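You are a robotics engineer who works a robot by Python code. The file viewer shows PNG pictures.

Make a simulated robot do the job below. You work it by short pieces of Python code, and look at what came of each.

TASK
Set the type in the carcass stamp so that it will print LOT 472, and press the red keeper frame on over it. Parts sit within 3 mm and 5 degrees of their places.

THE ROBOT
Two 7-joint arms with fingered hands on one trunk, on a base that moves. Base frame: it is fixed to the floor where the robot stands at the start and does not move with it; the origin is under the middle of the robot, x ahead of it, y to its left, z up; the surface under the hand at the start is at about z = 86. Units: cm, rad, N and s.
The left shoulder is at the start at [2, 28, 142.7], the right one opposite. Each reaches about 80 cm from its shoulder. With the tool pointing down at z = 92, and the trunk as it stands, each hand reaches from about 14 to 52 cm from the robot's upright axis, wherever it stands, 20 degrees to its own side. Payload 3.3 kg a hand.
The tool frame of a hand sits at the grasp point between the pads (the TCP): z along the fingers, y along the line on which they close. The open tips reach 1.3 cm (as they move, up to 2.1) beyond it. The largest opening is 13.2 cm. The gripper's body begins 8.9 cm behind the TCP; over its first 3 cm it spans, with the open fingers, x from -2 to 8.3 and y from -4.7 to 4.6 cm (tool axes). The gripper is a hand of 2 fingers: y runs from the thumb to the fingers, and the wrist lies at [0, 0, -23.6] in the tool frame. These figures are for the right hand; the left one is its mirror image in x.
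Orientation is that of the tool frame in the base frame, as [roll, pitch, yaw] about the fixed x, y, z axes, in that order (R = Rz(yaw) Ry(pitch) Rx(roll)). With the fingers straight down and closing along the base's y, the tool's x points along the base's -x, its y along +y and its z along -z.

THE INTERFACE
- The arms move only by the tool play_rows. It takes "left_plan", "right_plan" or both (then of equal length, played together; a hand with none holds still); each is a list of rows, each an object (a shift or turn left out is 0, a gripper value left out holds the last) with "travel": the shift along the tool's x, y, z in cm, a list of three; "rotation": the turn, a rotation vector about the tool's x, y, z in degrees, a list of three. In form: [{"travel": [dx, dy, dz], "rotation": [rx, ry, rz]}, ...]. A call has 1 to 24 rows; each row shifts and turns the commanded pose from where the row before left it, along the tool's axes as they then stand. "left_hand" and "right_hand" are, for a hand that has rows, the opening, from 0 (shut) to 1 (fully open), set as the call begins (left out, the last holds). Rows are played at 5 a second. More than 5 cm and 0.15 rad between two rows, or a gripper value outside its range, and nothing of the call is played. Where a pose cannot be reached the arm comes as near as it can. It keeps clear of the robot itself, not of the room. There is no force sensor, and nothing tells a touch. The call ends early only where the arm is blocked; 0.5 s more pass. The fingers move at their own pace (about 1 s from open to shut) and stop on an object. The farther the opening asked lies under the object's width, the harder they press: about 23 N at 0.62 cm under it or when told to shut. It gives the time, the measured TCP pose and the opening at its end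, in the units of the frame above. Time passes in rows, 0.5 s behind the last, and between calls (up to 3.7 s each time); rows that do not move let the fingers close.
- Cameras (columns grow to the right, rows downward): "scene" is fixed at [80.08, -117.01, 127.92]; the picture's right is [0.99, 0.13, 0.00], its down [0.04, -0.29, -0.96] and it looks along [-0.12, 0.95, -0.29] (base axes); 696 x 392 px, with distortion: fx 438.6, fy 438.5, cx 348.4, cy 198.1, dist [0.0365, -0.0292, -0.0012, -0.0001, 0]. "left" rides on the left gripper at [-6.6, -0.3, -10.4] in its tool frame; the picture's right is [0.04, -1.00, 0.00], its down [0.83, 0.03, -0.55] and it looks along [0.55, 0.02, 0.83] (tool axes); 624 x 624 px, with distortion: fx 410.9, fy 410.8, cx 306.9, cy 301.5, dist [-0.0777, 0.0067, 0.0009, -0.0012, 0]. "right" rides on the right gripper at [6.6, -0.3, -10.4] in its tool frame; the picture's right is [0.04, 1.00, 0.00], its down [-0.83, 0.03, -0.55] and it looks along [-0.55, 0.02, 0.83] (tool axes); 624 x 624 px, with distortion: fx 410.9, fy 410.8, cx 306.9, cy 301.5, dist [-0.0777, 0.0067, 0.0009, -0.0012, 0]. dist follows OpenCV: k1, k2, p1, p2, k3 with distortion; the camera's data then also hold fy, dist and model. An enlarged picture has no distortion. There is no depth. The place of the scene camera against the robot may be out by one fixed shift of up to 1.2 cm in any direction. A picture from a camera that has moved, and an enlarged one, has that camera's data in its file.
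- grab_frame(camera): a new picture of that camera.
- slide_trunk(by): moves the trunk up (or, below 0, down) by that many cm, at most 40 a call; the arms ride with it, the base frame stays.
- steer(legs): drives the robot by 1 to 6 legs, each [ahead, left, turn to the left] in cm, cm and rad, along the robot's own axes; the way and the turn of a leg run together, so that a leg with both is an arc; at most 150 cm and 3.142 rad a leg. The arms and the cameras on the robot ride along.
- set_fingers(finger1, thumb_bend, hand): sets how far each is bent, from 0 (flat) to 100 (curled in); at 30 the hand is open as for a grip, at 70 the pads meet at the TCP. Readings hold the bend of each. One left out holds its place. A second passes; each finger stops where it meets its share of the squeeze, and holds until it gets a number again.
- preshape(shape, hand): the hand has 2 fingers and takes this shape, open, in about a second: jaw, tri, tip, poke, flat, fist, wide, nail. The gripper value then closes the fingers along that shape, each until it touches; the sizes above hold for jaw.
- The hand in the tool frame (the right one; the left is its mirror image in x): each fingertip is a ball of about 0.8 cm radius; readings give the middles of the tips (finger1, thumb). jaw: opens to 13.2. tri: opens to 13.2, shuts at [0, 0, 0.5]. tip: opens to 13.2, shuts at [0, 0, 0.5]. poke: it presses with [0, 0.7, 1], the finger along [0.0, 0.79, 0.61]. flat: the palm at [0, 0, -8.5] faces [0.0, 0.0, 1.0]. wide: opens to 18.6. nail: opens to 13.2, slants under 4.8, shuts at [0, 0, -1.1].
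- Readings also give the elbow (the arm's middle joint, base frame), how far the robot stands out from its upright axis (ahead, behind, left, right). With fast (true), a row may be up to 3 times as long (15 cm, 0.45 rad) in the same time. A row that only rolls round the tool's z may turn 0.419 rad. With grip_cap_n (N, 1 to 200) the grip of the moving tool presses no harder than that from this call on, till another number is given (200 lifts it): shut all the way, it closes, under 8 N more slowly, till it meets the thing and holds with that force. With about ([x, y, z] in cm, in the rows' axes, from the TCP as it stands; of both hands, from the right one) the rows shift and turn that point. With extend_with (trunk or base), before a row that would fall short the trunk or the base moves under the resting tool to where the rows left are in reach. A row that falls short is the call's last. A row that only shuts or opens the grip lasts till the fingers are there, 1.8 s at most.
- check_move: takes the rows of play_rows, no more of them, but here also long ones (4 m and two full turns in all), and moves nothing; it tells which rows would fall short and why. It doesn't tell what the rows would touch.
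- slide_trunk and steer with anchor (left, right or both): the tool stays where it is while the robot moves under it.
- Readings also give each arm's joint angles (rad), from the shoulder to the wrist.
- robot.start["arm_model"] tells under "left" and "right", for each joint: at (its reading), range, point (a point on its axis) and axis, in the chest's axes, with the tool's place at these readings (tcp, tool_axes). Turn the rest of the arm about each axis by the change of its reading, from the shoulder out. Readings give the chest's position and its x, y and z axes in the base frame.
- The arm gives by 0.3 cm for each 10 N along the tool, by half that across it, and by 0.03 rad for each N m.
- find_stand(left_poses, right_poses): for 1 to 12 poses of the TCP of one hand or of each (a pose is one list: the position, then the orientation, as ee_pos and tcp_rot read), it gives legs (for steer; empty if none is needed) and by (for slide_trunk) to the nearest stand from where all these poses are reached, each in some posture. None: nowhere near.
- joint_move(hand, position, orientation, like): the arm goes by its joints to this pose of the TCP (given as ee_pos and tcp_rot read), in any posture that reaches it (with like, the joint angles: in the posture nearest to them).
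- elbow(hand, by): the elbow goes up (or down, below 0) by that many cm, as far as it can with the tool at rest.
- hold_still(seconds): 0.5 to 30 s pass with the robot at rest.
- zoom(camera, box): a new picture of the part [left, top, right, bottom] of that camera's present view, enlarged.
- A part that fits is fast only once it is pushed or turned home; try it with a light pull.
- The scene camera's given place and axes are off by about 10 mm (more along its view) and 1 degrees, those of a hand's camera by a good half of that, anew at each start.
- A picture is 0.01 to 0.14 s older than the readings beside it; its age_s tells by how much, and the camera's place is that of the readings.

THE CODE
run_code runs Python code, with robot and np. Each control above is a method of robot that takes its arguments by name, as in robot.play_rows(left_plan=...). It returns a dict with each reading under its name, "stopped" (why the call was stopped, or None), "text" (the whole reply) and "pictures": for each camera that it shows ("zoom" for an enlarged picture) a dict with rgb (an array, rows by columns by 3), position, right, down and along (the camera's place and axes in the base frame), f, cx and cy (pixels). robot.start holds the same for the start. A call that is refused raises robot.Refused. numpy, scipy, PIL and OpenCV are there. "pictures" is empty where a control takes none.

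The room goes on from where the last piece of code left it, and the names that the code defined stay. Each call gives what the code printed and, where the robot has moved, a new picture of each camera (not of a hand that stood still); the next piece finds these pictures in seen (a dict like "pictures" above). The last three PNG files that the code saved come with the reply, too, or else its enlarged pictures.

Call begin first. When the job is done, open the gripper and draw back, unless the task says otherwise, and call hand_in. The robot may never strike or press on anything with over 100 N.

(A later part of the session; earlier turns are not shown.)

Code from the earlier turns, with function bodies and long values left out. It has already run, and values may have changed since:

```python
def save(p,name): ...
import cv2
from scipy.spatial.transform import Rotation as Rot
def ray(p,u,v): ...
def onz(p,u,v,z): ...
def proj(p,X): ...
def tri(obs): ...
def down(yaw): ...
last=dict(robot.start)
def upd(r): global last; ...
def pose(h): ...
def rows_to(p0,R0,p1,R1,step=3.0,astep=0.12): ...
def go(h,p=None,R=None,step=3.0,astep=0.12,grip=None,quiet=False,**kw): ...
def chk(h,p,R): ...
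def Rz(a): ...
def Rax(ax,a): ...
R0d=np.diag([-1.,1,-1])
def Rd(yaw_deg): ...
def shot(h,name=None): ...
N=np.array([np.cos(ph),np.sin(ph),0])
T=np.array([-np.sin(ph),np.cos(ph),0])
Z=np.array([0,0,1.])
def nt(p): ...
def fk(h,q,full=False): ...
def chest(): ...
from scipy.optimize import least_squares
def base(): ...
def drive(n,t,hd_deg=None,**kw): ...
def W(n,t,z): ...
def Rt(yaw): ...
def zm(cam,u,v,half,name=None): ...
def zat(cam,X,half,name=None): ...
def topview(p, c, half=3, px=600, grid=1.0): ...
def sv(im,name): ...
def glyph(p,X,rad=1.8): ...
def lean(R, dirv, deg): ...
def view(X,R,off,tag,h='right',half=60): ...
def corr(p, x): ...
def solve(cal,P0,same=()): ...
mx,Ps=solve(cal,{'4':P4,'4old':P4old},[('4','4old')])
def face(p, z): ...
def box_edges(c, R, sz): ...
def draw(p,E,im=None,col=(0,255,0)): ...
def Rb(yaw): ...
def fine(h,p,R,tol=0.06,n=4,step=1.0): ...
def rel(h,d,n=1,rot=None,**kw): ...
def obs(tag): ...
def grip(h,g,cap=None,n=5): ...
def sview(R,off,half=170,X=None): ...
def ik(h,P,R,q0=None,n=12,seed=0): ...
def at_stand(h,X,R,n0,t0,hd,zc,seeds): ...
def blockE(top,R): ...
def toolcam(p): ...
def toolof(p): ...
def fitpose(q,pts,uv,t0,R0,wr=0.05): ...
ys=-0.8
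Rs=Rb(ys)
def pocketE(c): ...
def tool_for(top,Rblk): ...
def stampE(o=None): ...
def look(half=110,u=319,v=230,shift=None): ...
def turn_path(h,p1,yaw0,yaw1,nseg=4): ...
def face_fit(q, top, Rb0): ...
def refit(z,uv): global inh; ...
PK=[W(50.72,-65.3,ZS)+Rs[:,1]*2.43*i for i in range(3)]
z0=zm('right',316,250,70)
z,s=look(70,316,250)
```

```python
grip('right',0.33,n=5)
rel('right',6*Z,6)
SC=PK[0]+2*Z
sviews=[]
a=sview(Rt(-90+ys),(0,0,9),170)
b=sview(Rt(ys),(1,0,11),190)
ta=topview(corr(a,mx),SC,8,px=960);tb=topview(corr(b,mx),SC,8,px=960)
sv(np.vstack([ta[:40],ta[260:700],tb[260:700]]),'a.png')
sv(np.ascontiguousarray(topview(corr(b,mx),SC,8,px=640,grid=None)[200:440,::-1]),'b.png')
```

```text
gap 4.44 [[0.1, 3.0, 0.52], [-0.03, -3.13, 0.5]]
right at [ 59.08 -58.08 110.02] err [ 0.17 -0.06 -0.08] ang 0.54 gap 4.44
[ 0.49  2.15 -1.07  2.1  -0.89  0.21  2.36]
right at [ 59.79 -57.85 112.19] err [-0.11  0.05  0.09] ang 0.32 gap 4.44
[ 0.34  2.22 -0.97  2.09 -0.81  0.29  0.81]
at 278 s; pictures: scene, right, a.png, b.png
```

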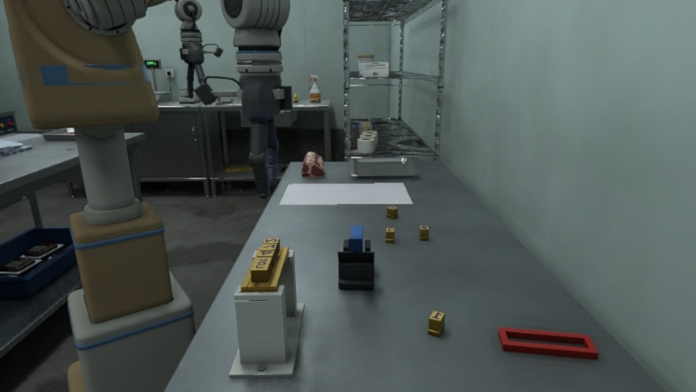

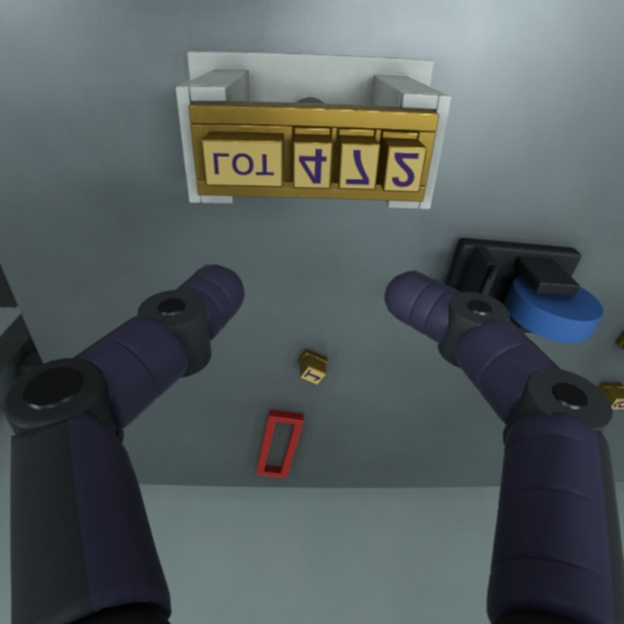

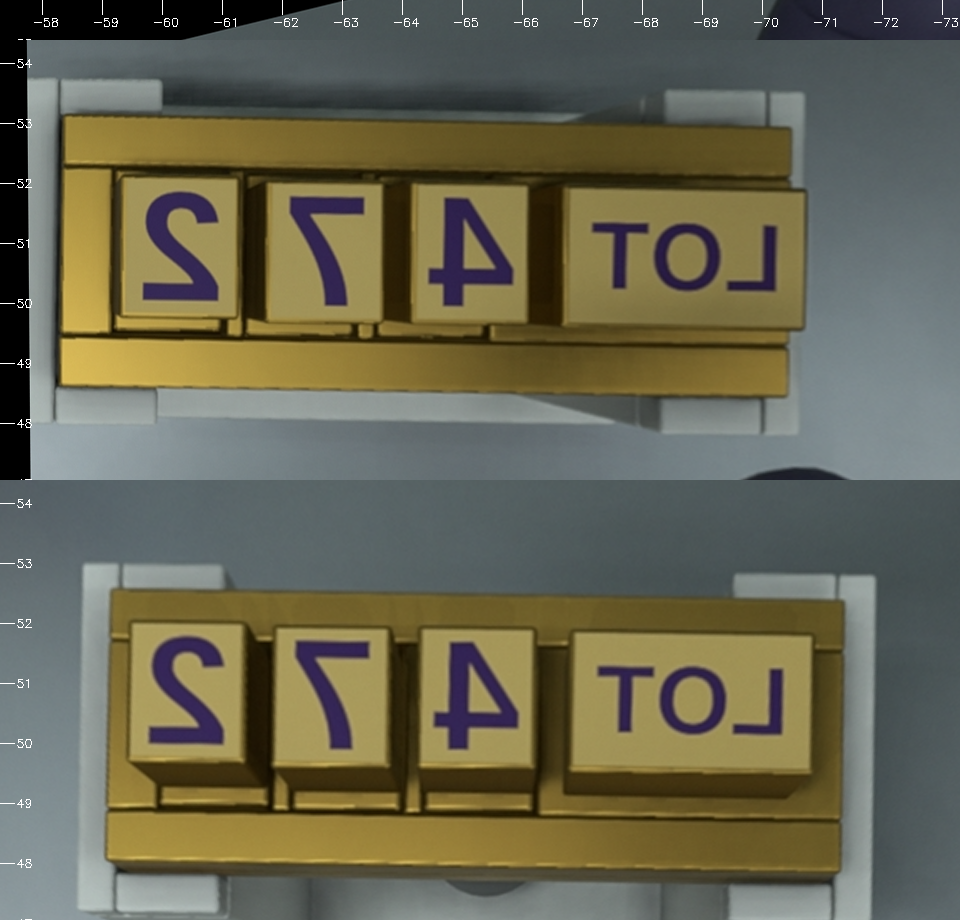

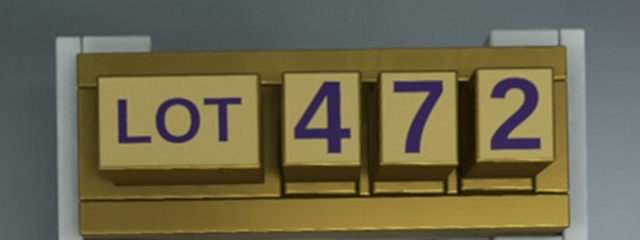

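```python
p=robot.grab_frame(camera='right')['pictures']['right'];q=corr(p,mx)
cs=[onz(q,*a_,87.3) for a_ in [(269,414),(304,418),(287,477),(256,474)]];print([nt(x) for x in cs])
F=np.mean(cs,0)
go('right',W(58,-52,117),Rt(-45))
drive(7,-25,97.6)
drive(10,-58,97.6)
drive(19,-58)
print(nt(pose('right')[0]),last['right_joint angles'])
```

```text
[array([ 85.87, -69.73,  87.3 ]), array([ 86.6 , -65.26,  87.3 ]), array([ 99.81, -67.62,  87.3 ]), array([ 99.1 , -72.16,  87.3 ])]
right at [ 64.49 -43.88 117.07] err [ 0.12 -0.01  0.07] ang 0.14 gap 4.44
base n,t [  7.16 -24.82] hd 97.86119140834461
base n,t [  9.63 -57.78] hd 97.51741673126611
base n,t [ 19.31 -57.95] hd 97.23093783370071
[ 69.83 -31.35 117.26] [-0.136, 2.15, -0.08, 2.026, -1.093, 0.407, 1.957]
at 288 s; pictures: scene, right, left
```

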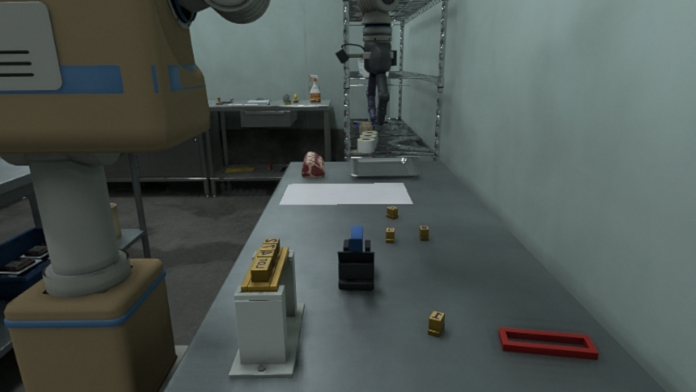

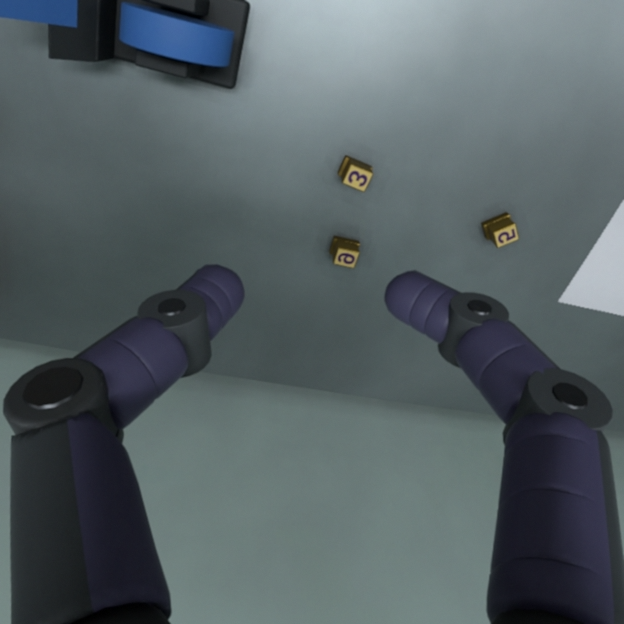

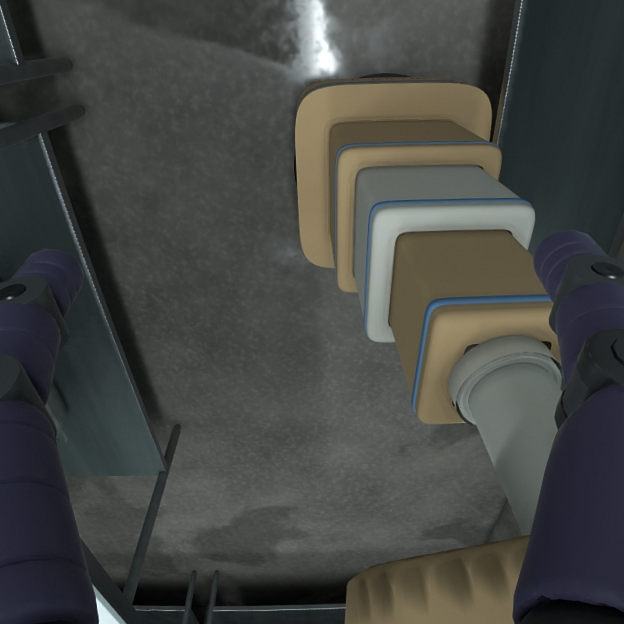

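```python
yf=-10.2
print(chk('right',W(84,-66,115),Rt(yf)))
go('right',W(84,-66,115),Rt(yf),grip=0.55)
upd(robot.slide_trunk(by=-11))
SC=F;sviews=[]
a=sview(Rt(yf),(-2,0,13),190)
b=sview(Rt(yf),(1,5,12),200)
c_=sview(Rt(yf-45),(1,0,12),200)
sv(np.hstack([x['rgb'] for x in (a,b,c_) if x is not None]),'a.png')
```

```text
every row is in reach
right fingertips at the last pose, as now bent (base frame): [[92.7, -51.3, 114.2], [92.4, -57.4, 114.2]]
right at [ 92.49 -54.43 114.59] err [ 0.5  -0.12 -0.41] ang 0.39 gap 7.17
right at [ 99.11 -55.63 100.21] err [-0.01  0.09 -0.09] ang 0.52 gap 7.17
[ 0.85  2.3  -1.81  1.38 -0.81  0.59  1.  ]
right at [101.82 -60.92  99.28] err [-0.07 -0.07 -0.02] ang 0.26 gap 7.17
[ 0.92  2.24 -2.02  1.13 -0.74  0.74  0.87]
right at [101.76 -56.57  99.36] err [-0.03 -0.02  0.06] ang 0.19 gap 7.17
[ 1.02  2.2  -1.82  1.1  -1.05  0.59  1.54]
at 298 s; pictures: scene, right, left, a.png
```

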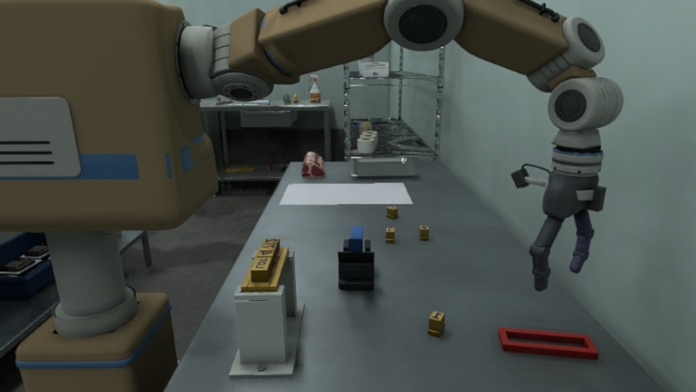

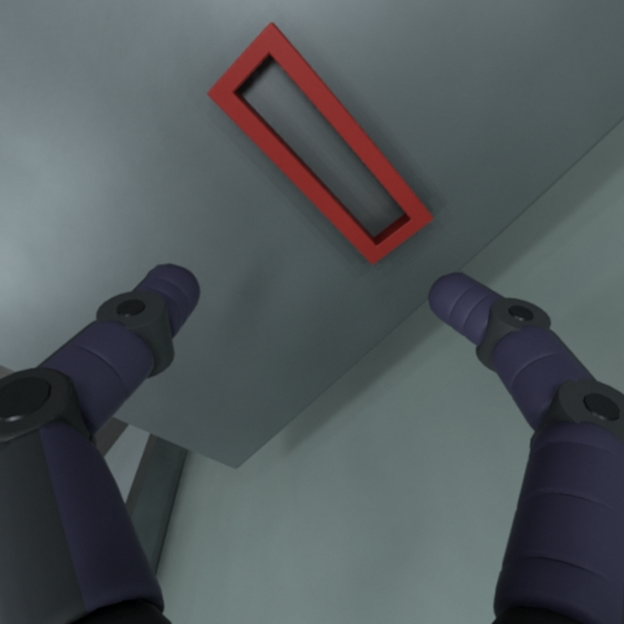

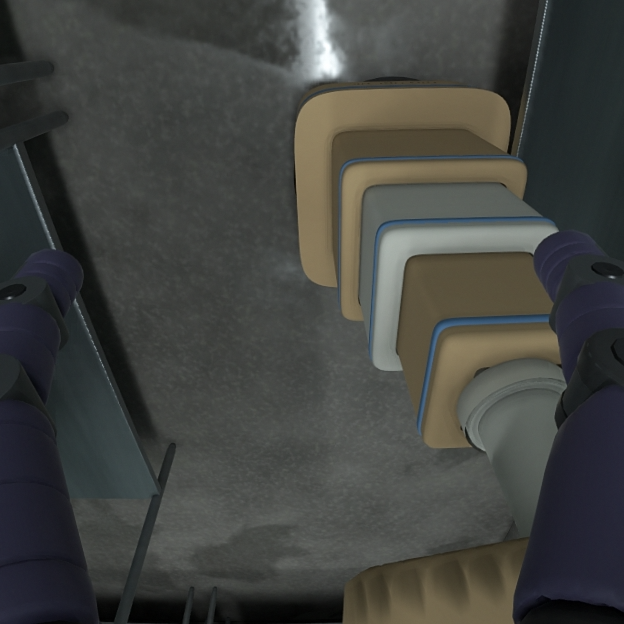

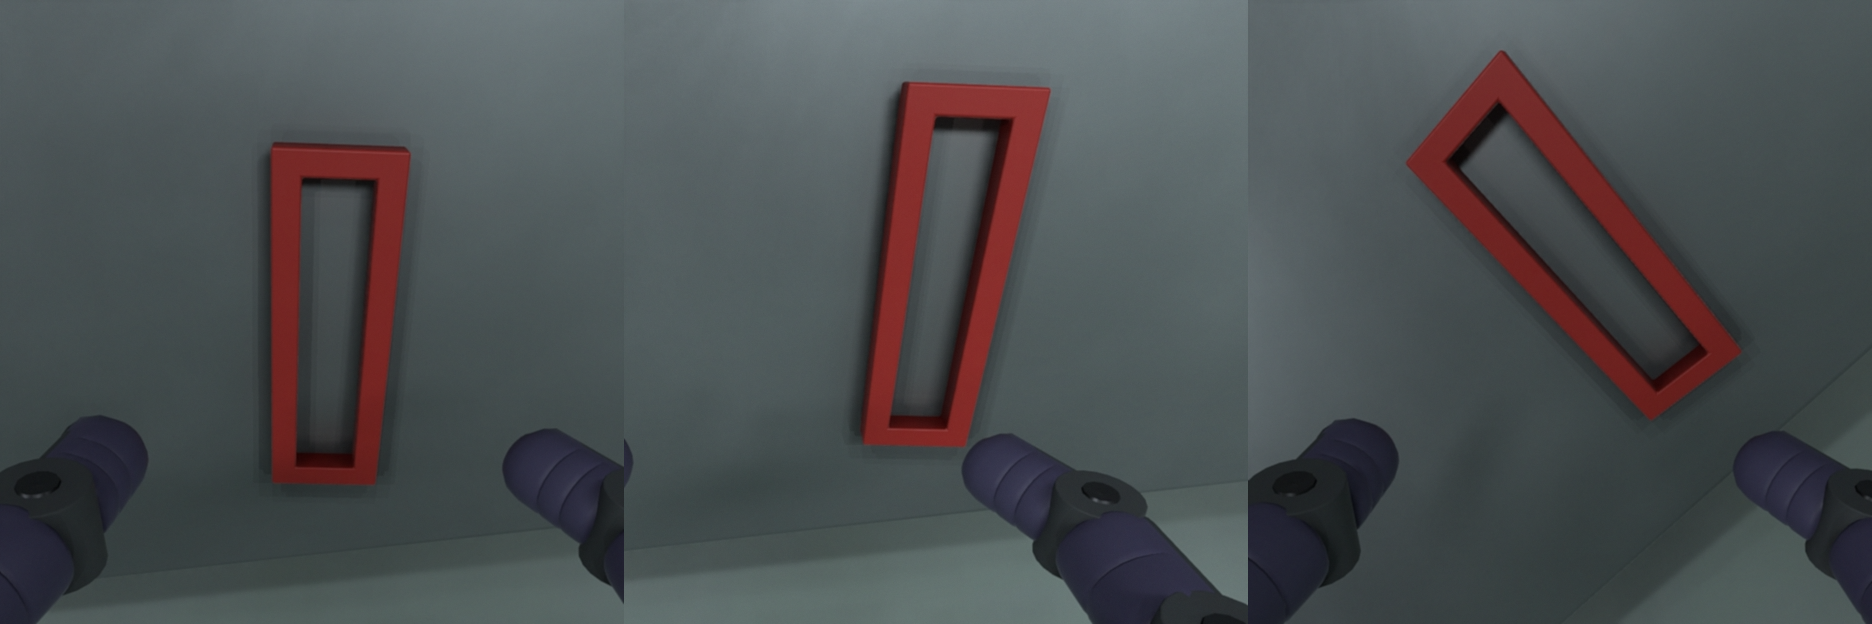

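```python
qs=[corr(x,mx) for x in (a,b,c_)]
sg=[(-1,-1),(-1,1),(1,1),(1,-1)]
O=[[(272,147),(411,152),(376,485),(272,483)],[(284,82),(427,88),(342,446),(242,444)],[(158,162),(254,50),(494,352),(404,420)]]
I=[[(301,177),(378,179),(354,467),(296,466)],[(311,115),(390,118),(324,429),(266,427)],[(196,161),(251,99),(460,352),(405,393)]]
Bt=[(1,(1,-1),(266,415)),(1,(1,1),(318,417)),(2,(1,-1),(404,379)),(2,(-1,-1),(212,166)),(2,(-1,1),(258,108)),(0,(1,-1),(298,453))]
def f(x):
    c=W(x[0],x[1],x[2]);R=Rb(x[3]);r=[]
    sh=x[9:].reshape(3,3)
    for k,q in enumerate(qs):
        r+=list((proj(q,[c+sh[k]+R@np.array([a_*x[4]/2,b_*x[5]/2,0]) for a_,b_ in sg])-O[k]).ravel())
        r+=list((proj(q,[c+sh[k]+R@np.array([a_*x[6]/2,b_*x[7]/2,0]) for a_,b_ in sg])-I[k]).ravel())
    for k,(a_,b_),uv in Bt: r+=list(proj(qs[k],c+sh[k]+R@np.array([a_*x[6]/2,b_*x[7]/2,-x[8]]))[0]-uv)
    return np.r_[r,x[9:]/0.1,(x[2]-x[8]-86.04)/0.05]
s_=least_squares(f,np.r_[93,-68.7,87.3,-10,13.5,4.5,11.5,2.5,1.3,np.zeros(9)]);print(s_.x,np.abs(s_.fun).max())
F=W(*s_.x[:3]);yf=s_.x[3];FD=s_.x[4:9]
def frameE(top,R,FD=FD): return box_edges(top-R[:,2]*FD[4]/2,R,(FD[0],FD[1],FD[4]))+box_edges(top-R[:,2]*FD[4]/2,R,(FD[2],FD[3],FD[4]))
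sv(np.hstack([draw(q,frameE(F,Rb(yf))) for q in qs]),'a.png')
```

```text
[ 93.63 -68.15  87.14 -10.63  13.44   4.59  11.58   2.57   1.1   -0.03  -0.09  -0.03  -0.     0.14   0.06   0.04  -0.05   0.01] 7.77460544208563
at 298 s; pictures: a.png
```

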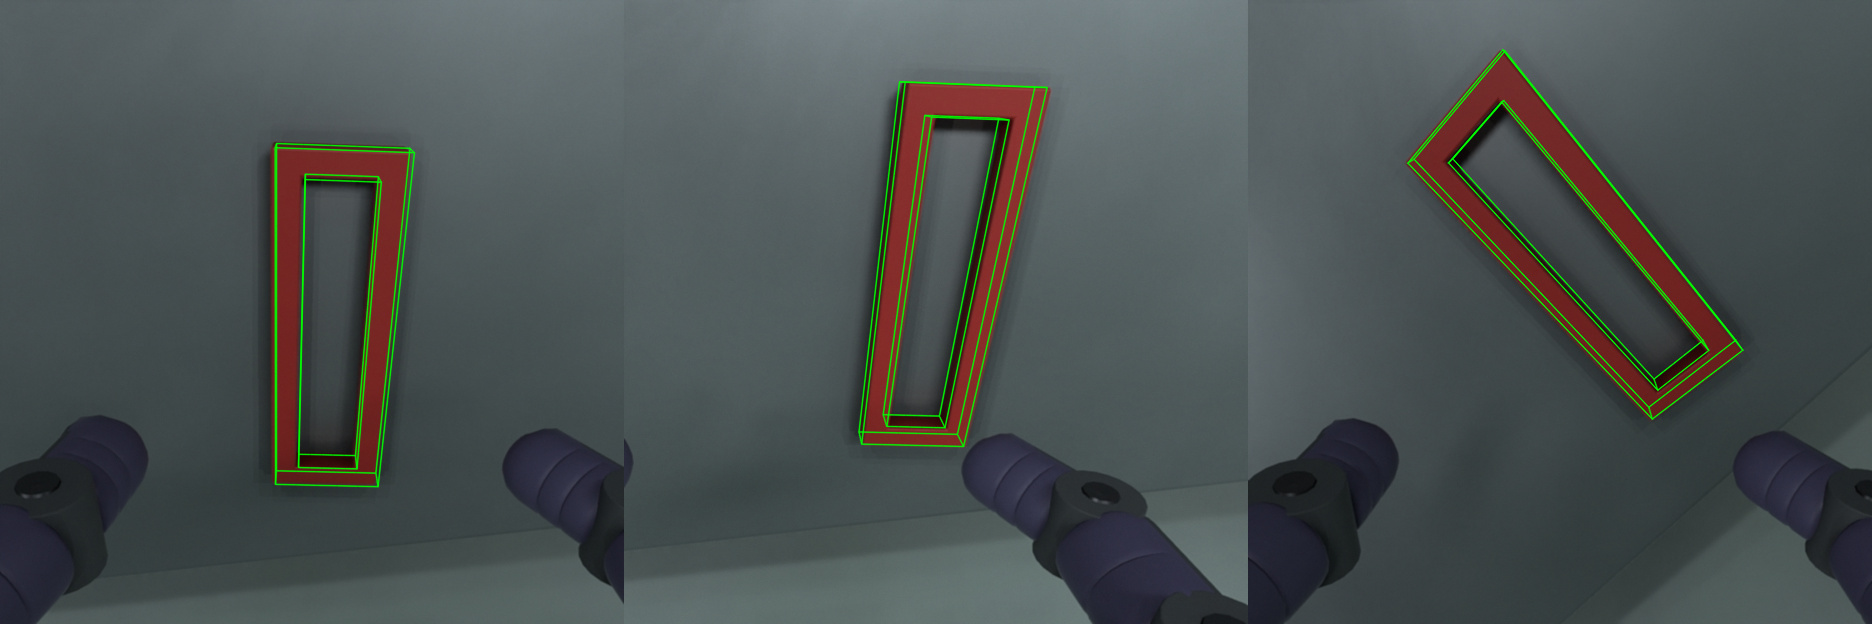

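```python
Rg=Rt(yf)
go('right',F+Z*5,Rg,grip=0.48);upd(robot.hold_still(seconds=0.5))
go('right',F+Z*2.3,Rg,step=1);upd(robot.hold_still(seconds=1))
z=zm('right',315,235,200);q=corr(z,mx);sv(draw(q,frameE(F,Rb(yf))),'a.png');print(last['right_fingertips'],last['right_joint angles'])
def red_fit(q,top,R0,half=8.5,px=850):
    im=topview(q,top,half,px=px,grid=None).astype(float);s=2*half/px
    red=((im[...,0]>1.6*im[...,1])&(im[...,0]>1.5*im[...,2])).astype(np.uint8)
    return im,red
P,R=toolof(z);print(R.T@(F-P))
sv(topview(q,F,8,px=800),'b.png')
```

```text
right at [101.79 -55.24  92.16] err [-0.03 -0.07  0.02] ang 0.28 gap 6.33
right at [101.81 -55.1   89.38] err [-0.01  0.07 -0.06] ang 0.24 gap 6.33
[[-0.02, 4.04, 0.57], [0.12, -4.05, 0.48]] [1.208, 2.025, -2.262, 1.068, -0.651, 0.578, 1.026]
[-0.04 -0.24  2.36]
at 302 s; pictures: scene, right, a.png, b.png
```

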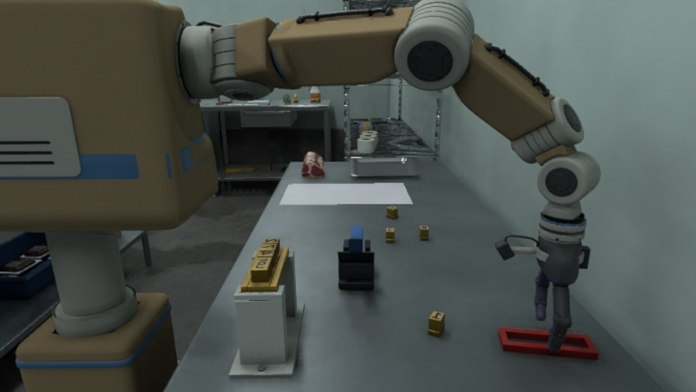

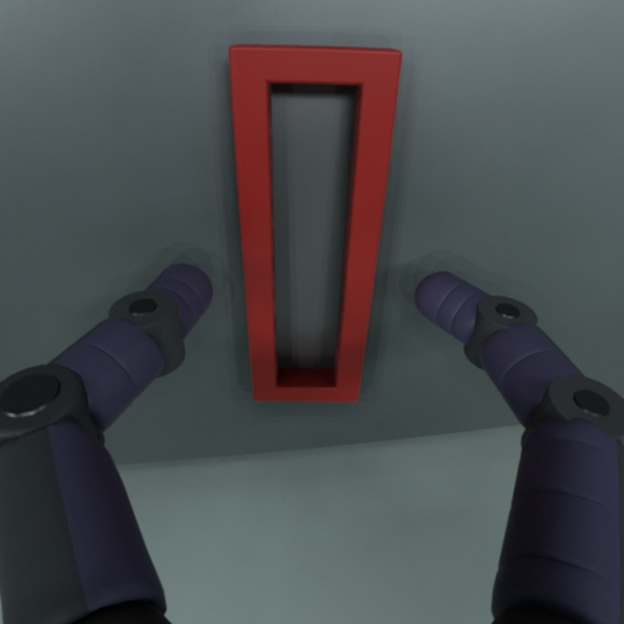

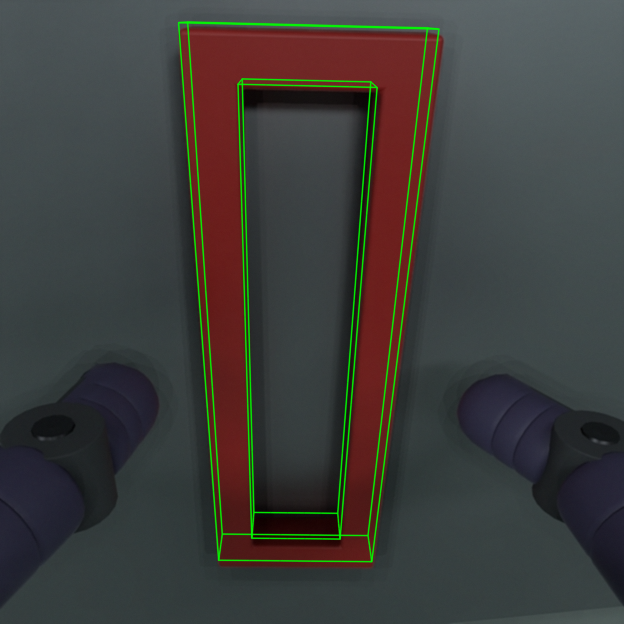

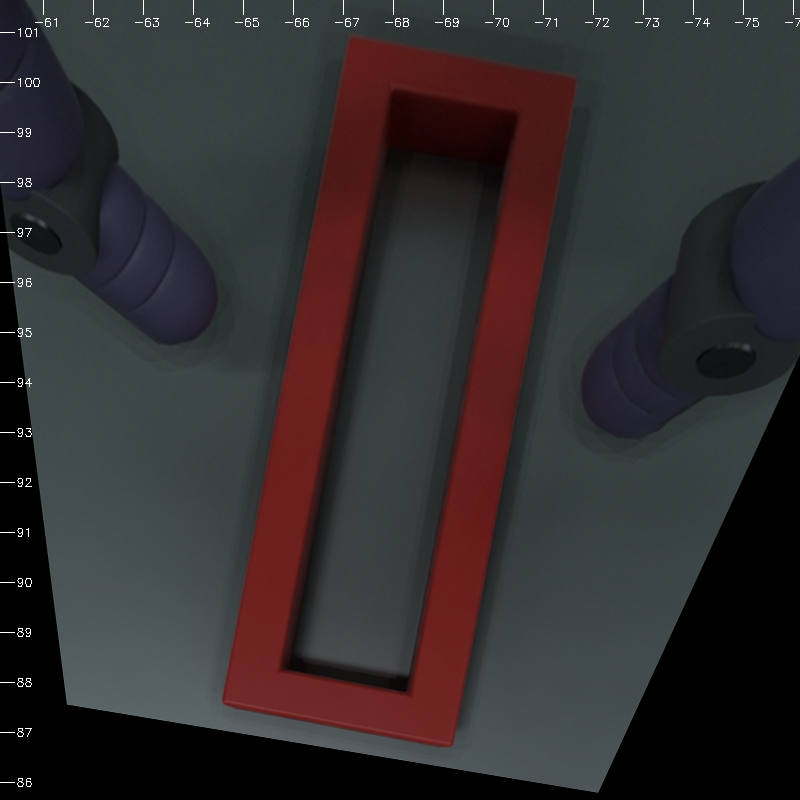

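```python
rel('right',R@np.array([-0.18,-0.2,0]));rel('right',-1.75*Z,4);upd(robot.hold_still(seconds=1));print(nt(pose('right')[0]))
s=robot.zoom(camera='scene',box=[492,310,608,375])['pictures']['zoom'];save(s,'b.png')
z=zm('right',315,250,215);save(z,'a.png');print(nt(toolof(z)[0]))
```

```text
[ 93.75 -68.28  87.71]
[ 93.77 -68.3   87.7 ]
at 305 s; pictures: scene, right, b.png, a.png
```

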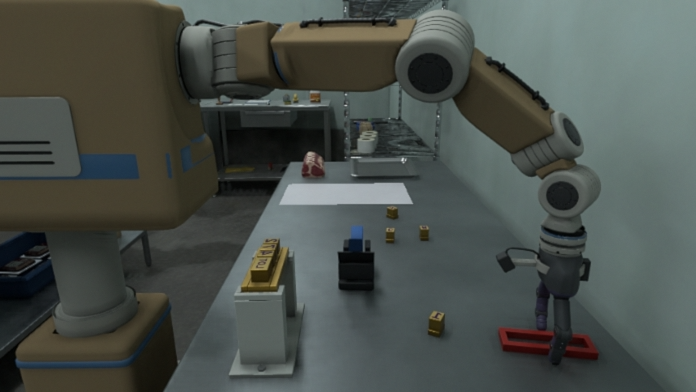

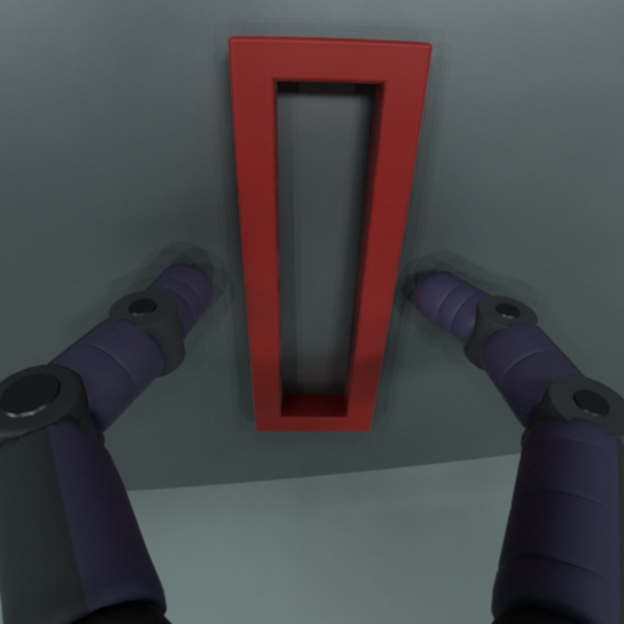

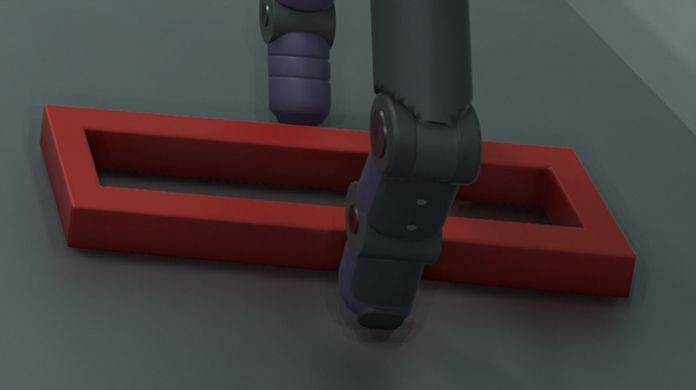

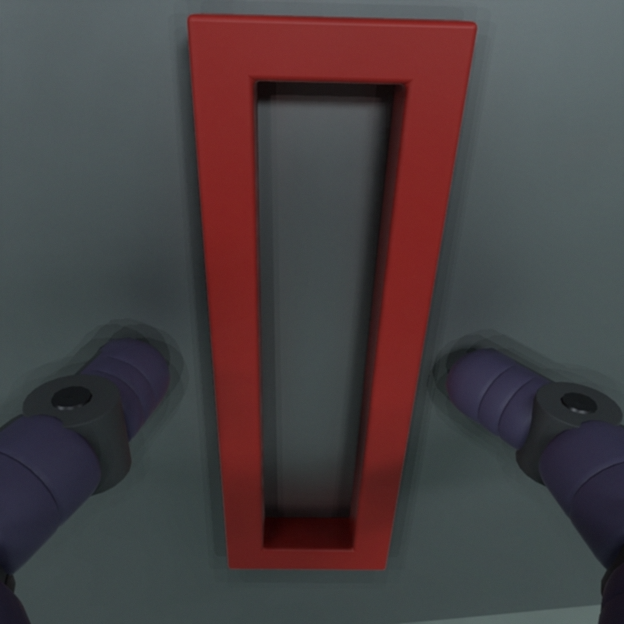

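```python
rel('right',R@np.array([0,0.15,0])-0.2*Z,2);upd(robot.hold_still(seconds=0.5));print(nt(pose('right')[0]))
grip('right',0.0,cap=18,n=8)
s0=robot.zoom(camera='scene',box=[492,300,608,365])['pictures']['zoom'];z0=zm('right',315,240,215)
rel('right',1.6*Z,3);upd(robot.hold_still(seconds=1));print(last['right_finger_gap'])
s=robot.zoom(camera='scene',box=[492,300,608,365])['pictures']['zoom'];sv(np.hstack([s0['rgb'],s['rgb']]),'b.png')
z=zm('right',315,240,215);sv(np.hstack([z0['rgb'],z['rgb']]),'a.png')
```

```text
[ 93.88 -68.24  87.33]
gap 4.18 [[0.06, 3.13, 0.45], [-0.02, -2.6, 0.39]]
4.18
at 310 s; pictures: scene, right, b.png, a.png
```

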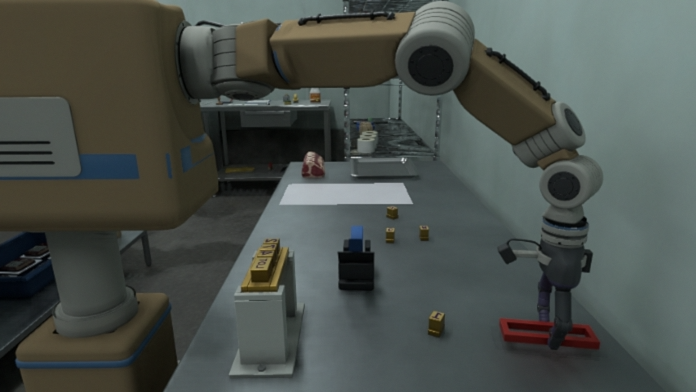

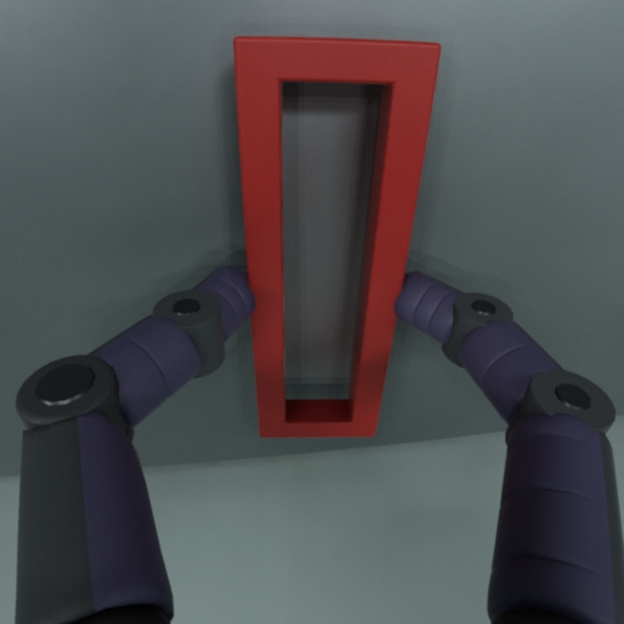

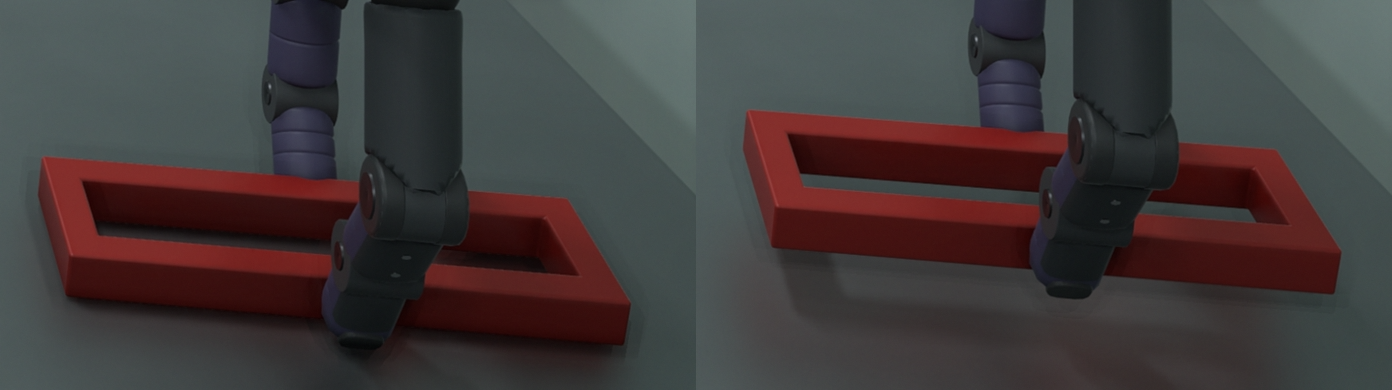

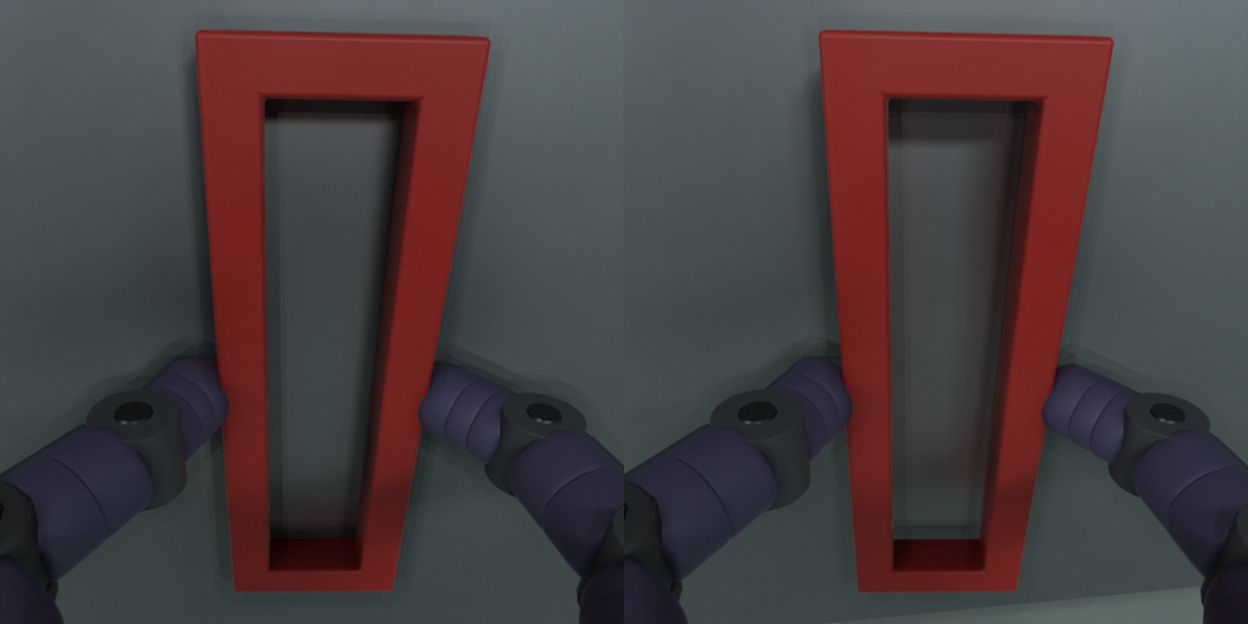

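```python
go('right',W(88,-66,100),Rt(yf),step=2)
go('right',W(82,-58,106),Rt(-25),step=2)
upd(robot.slide_trunk(by=11))
go('right',W(73,-43,117),Rt(-35),step=2)
drive(8,-58)
drive(7,-25,7.6+35)
print(nt(pose('right')[0]),last['right_joint angles'],last['right_finger_gap'])
FC=W(50.73,-65.1,101.1)
t=chk('right',FC+Z*6,Rt(-90+ys));print(t)
if t.startswith('every'):
    go('right',FC+Z*6,Rt(-90+ys),step=2);upd(robot.hold_still(seconds=1))
    z=zm('right',315,240,215);save(z,'a.png')
```

```text
right at [ 95.97 -53.98 100.26] err [ 0.01 -0.2   0.26] ang 0.44 gap 4.11
right at [ 88.95 -46.52 105.98] err [-0.    0.13 -0.02] ang 0.26 gap 4.13
right at [ 78.05 -32.85 117.2 ] err [0.   0.12 0.2 ] ang 0.33 gap 4.14
base n,t [  7.89 -58.34] hd 97.11634627467454
base n,t [  7.14 -24.8 ] hd 42.742651516759416
[ 50.93 -59.53 117.21] [0.571, 2.192, -0.724, 2.251, -1.194, 0.353, 2.541] 4.02
every row is in reach
right fingertips at the last pose, as now bent (base frame): [[61.8, -57.5, 106.6], [56.3, -58.1, 106.6]]
right at [ 59.09 -57.73 107.14] err [0.2  0.09 0.04] ang 0.11 gap 4.02
at 328 s; pictures: scene, right, left, a.png
```

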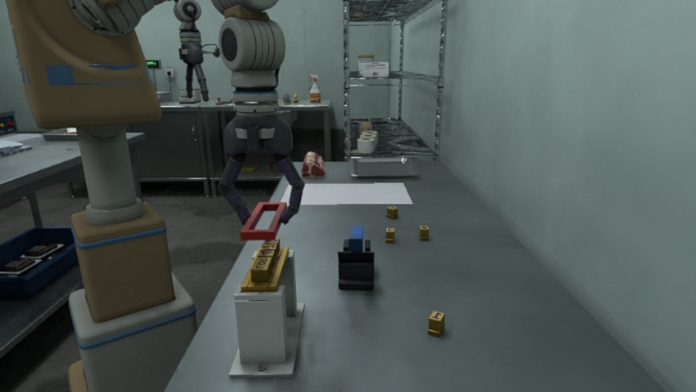

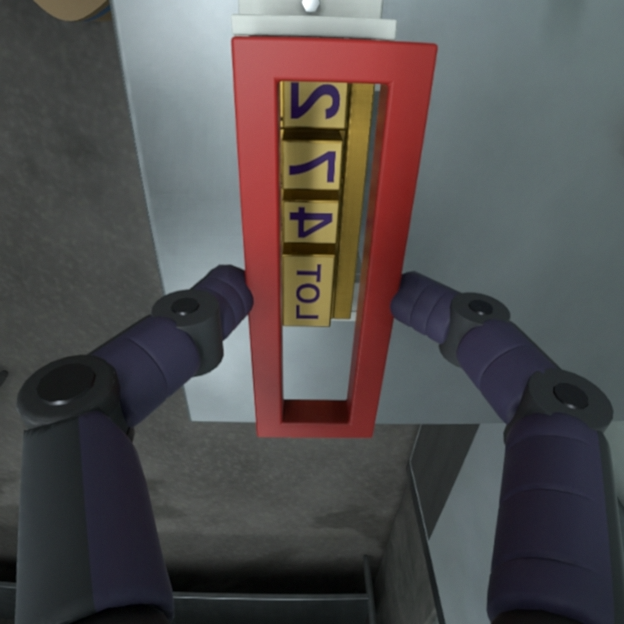

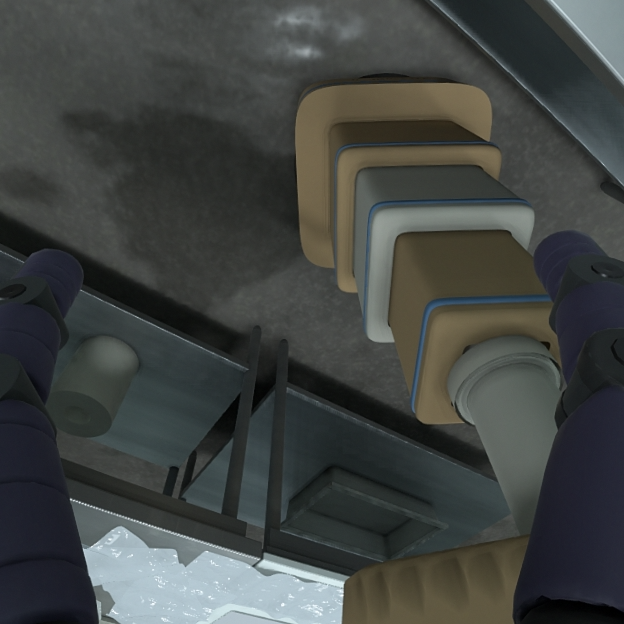

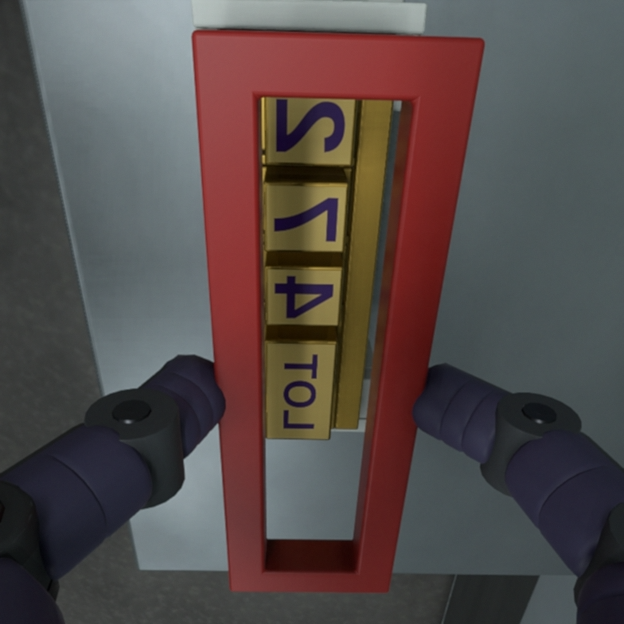

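```python
FD=np.array([13.46,4.58,11.56,2.57,1.17])
FP=[(a_*FD[0]/2,b_*FD[1]/2,0) for a_,b_ in sg]+[(a_*FD[2]/2,b_*FD[3]/2,0) for a_,b_ in sg]+[(FD[2]/2,-FD[3]/2,-FD[4]),(FD[2]/2,FD[3]/2,-FD[4])]
P,R=toolof(z);q=corr(z,mx)
ft,fR=fitpose(q,FP,[(191,33),(486,41),(388,593),(230,591),(258,95),(416,98),(355,571),(266,571),(268,540),(353,541)],P+R@np.array([0,.27,.3]),R@R0d)
inf=(R.T@(ft-P),R.T@fR);print(inf[0],np.degrees(Rot.from_matrix(inf[1]@R0d.T).as_rotvec()))
RF=Rb(-90+ys)
def tool_forF(top,Rf):
    R=Rf@inf[1].T;return top-R@inf[0],R
def rowE(): return box_edges(FC-Z*1.0,Rs,(2.4,11.4,2.0))
Pt,Rt_=tool_forF(FC+Z*(FD[4]+0.8),RF)
go('right',Pt+Z*1.5,Rt_,step=1.5);go('right',Pt,Rt_,step=0.8);upd(robot.hold_still(seconds=1))
def lookF():
    z=zm('right',315,240,215);q=corr(z,mx);P,R=toolof(z);E=frameE(P+R@inf[0],R@inf[1],FD)
    sv(np.hstack([z['rgb'],draw(q,rowE(),draw(q,E),(0,200,255))]),'a.png')
    print('frame bottom by reading',nt(P+R@inf[0]-FD[4]*R@inf[1][:,2]),'rot',np.degrees(Rot.from_matrix(R@inf[1]@RF.T).as_rotvec()))
    z1=zm('right',328,120,75);z2=zm('right',317,385,55);sv(np.hstack([z1['rgb'],z2['rgb']]),'c.png')
    s=robot.zoom(camera='scene',box=[206,226,322,291])['pictures']['zoom'];sv(cv2.resize(s['rgb'],None,fx=1.5,fy=1.5,interpolation=cv2.INTER_CUBIC),'b.png');return z,z1,z2,s
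zz=lookF()
```

```text
res px [ 2. -5. -1. -4.  1.  1.  0.  1.  1.  4. -3.  5.  2.  0. -1. -1. -1. -1.  0. -1.]
[0.1  0.17 0.1 ] [-0.22 -0.52 -0.03]
right at [ 58.73 -57.97 104.64] err [-0.   -0.03 -0.03] ang 0.11 gap 4.02
right at [ 58.8  -57.98 103.22] err [ 0.07 -0.04  0.05] ang 0.22 gap 4.02
frame bottom by reading [ 50.84 -65.02 102.02] rot [ 0.05 -0.22  0.06]
at 331 s; pictures: scene, right, a.png, c.png, b.png
```

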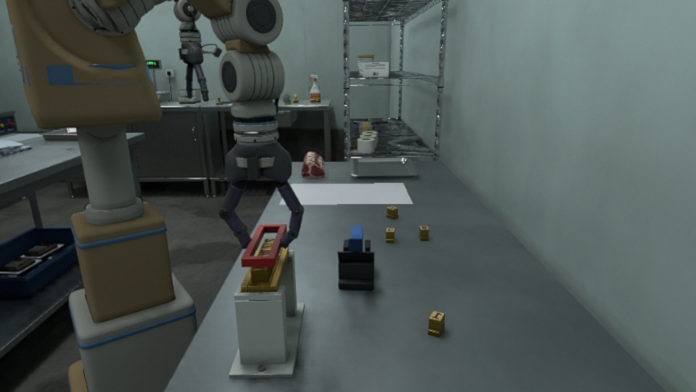

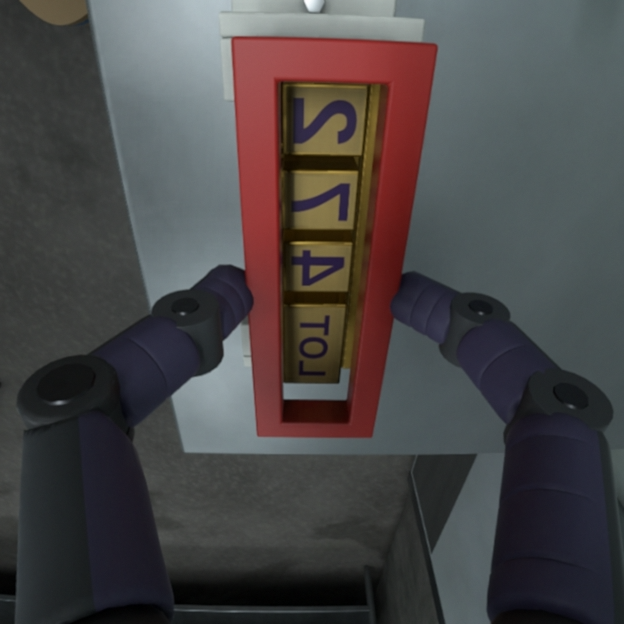

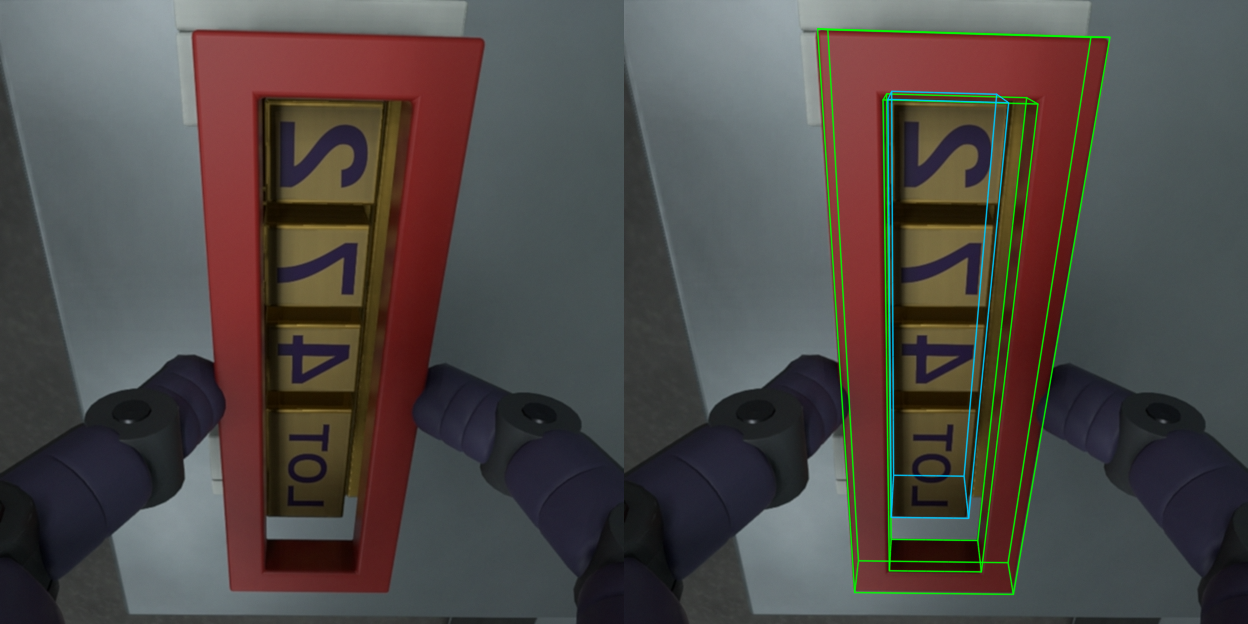

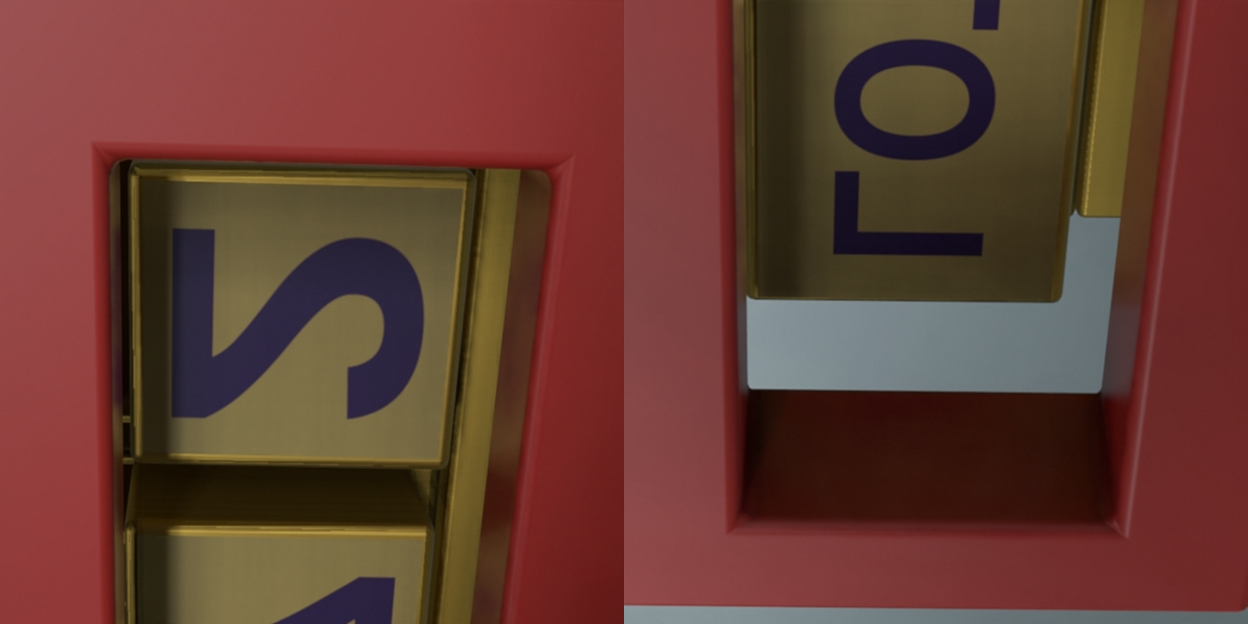

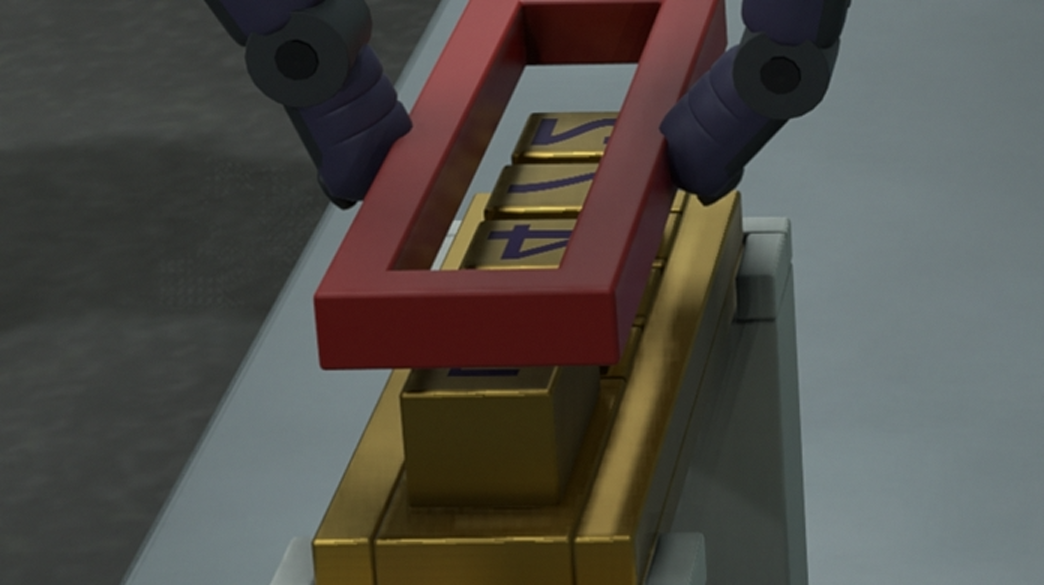

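```python
rel('right',-0.09*N-0.04*T);rel('right',-0.7*Z,3);upd(robot.hold_still(seconds=1))
zz=lookF()
```

```text
frame bottom by reading [ 50.58 -65.02 101.4 ] rot [-0.05 -0.25 -0.01]
at 333 s; pictures: scene, right, a.png, c.png, b.png
```

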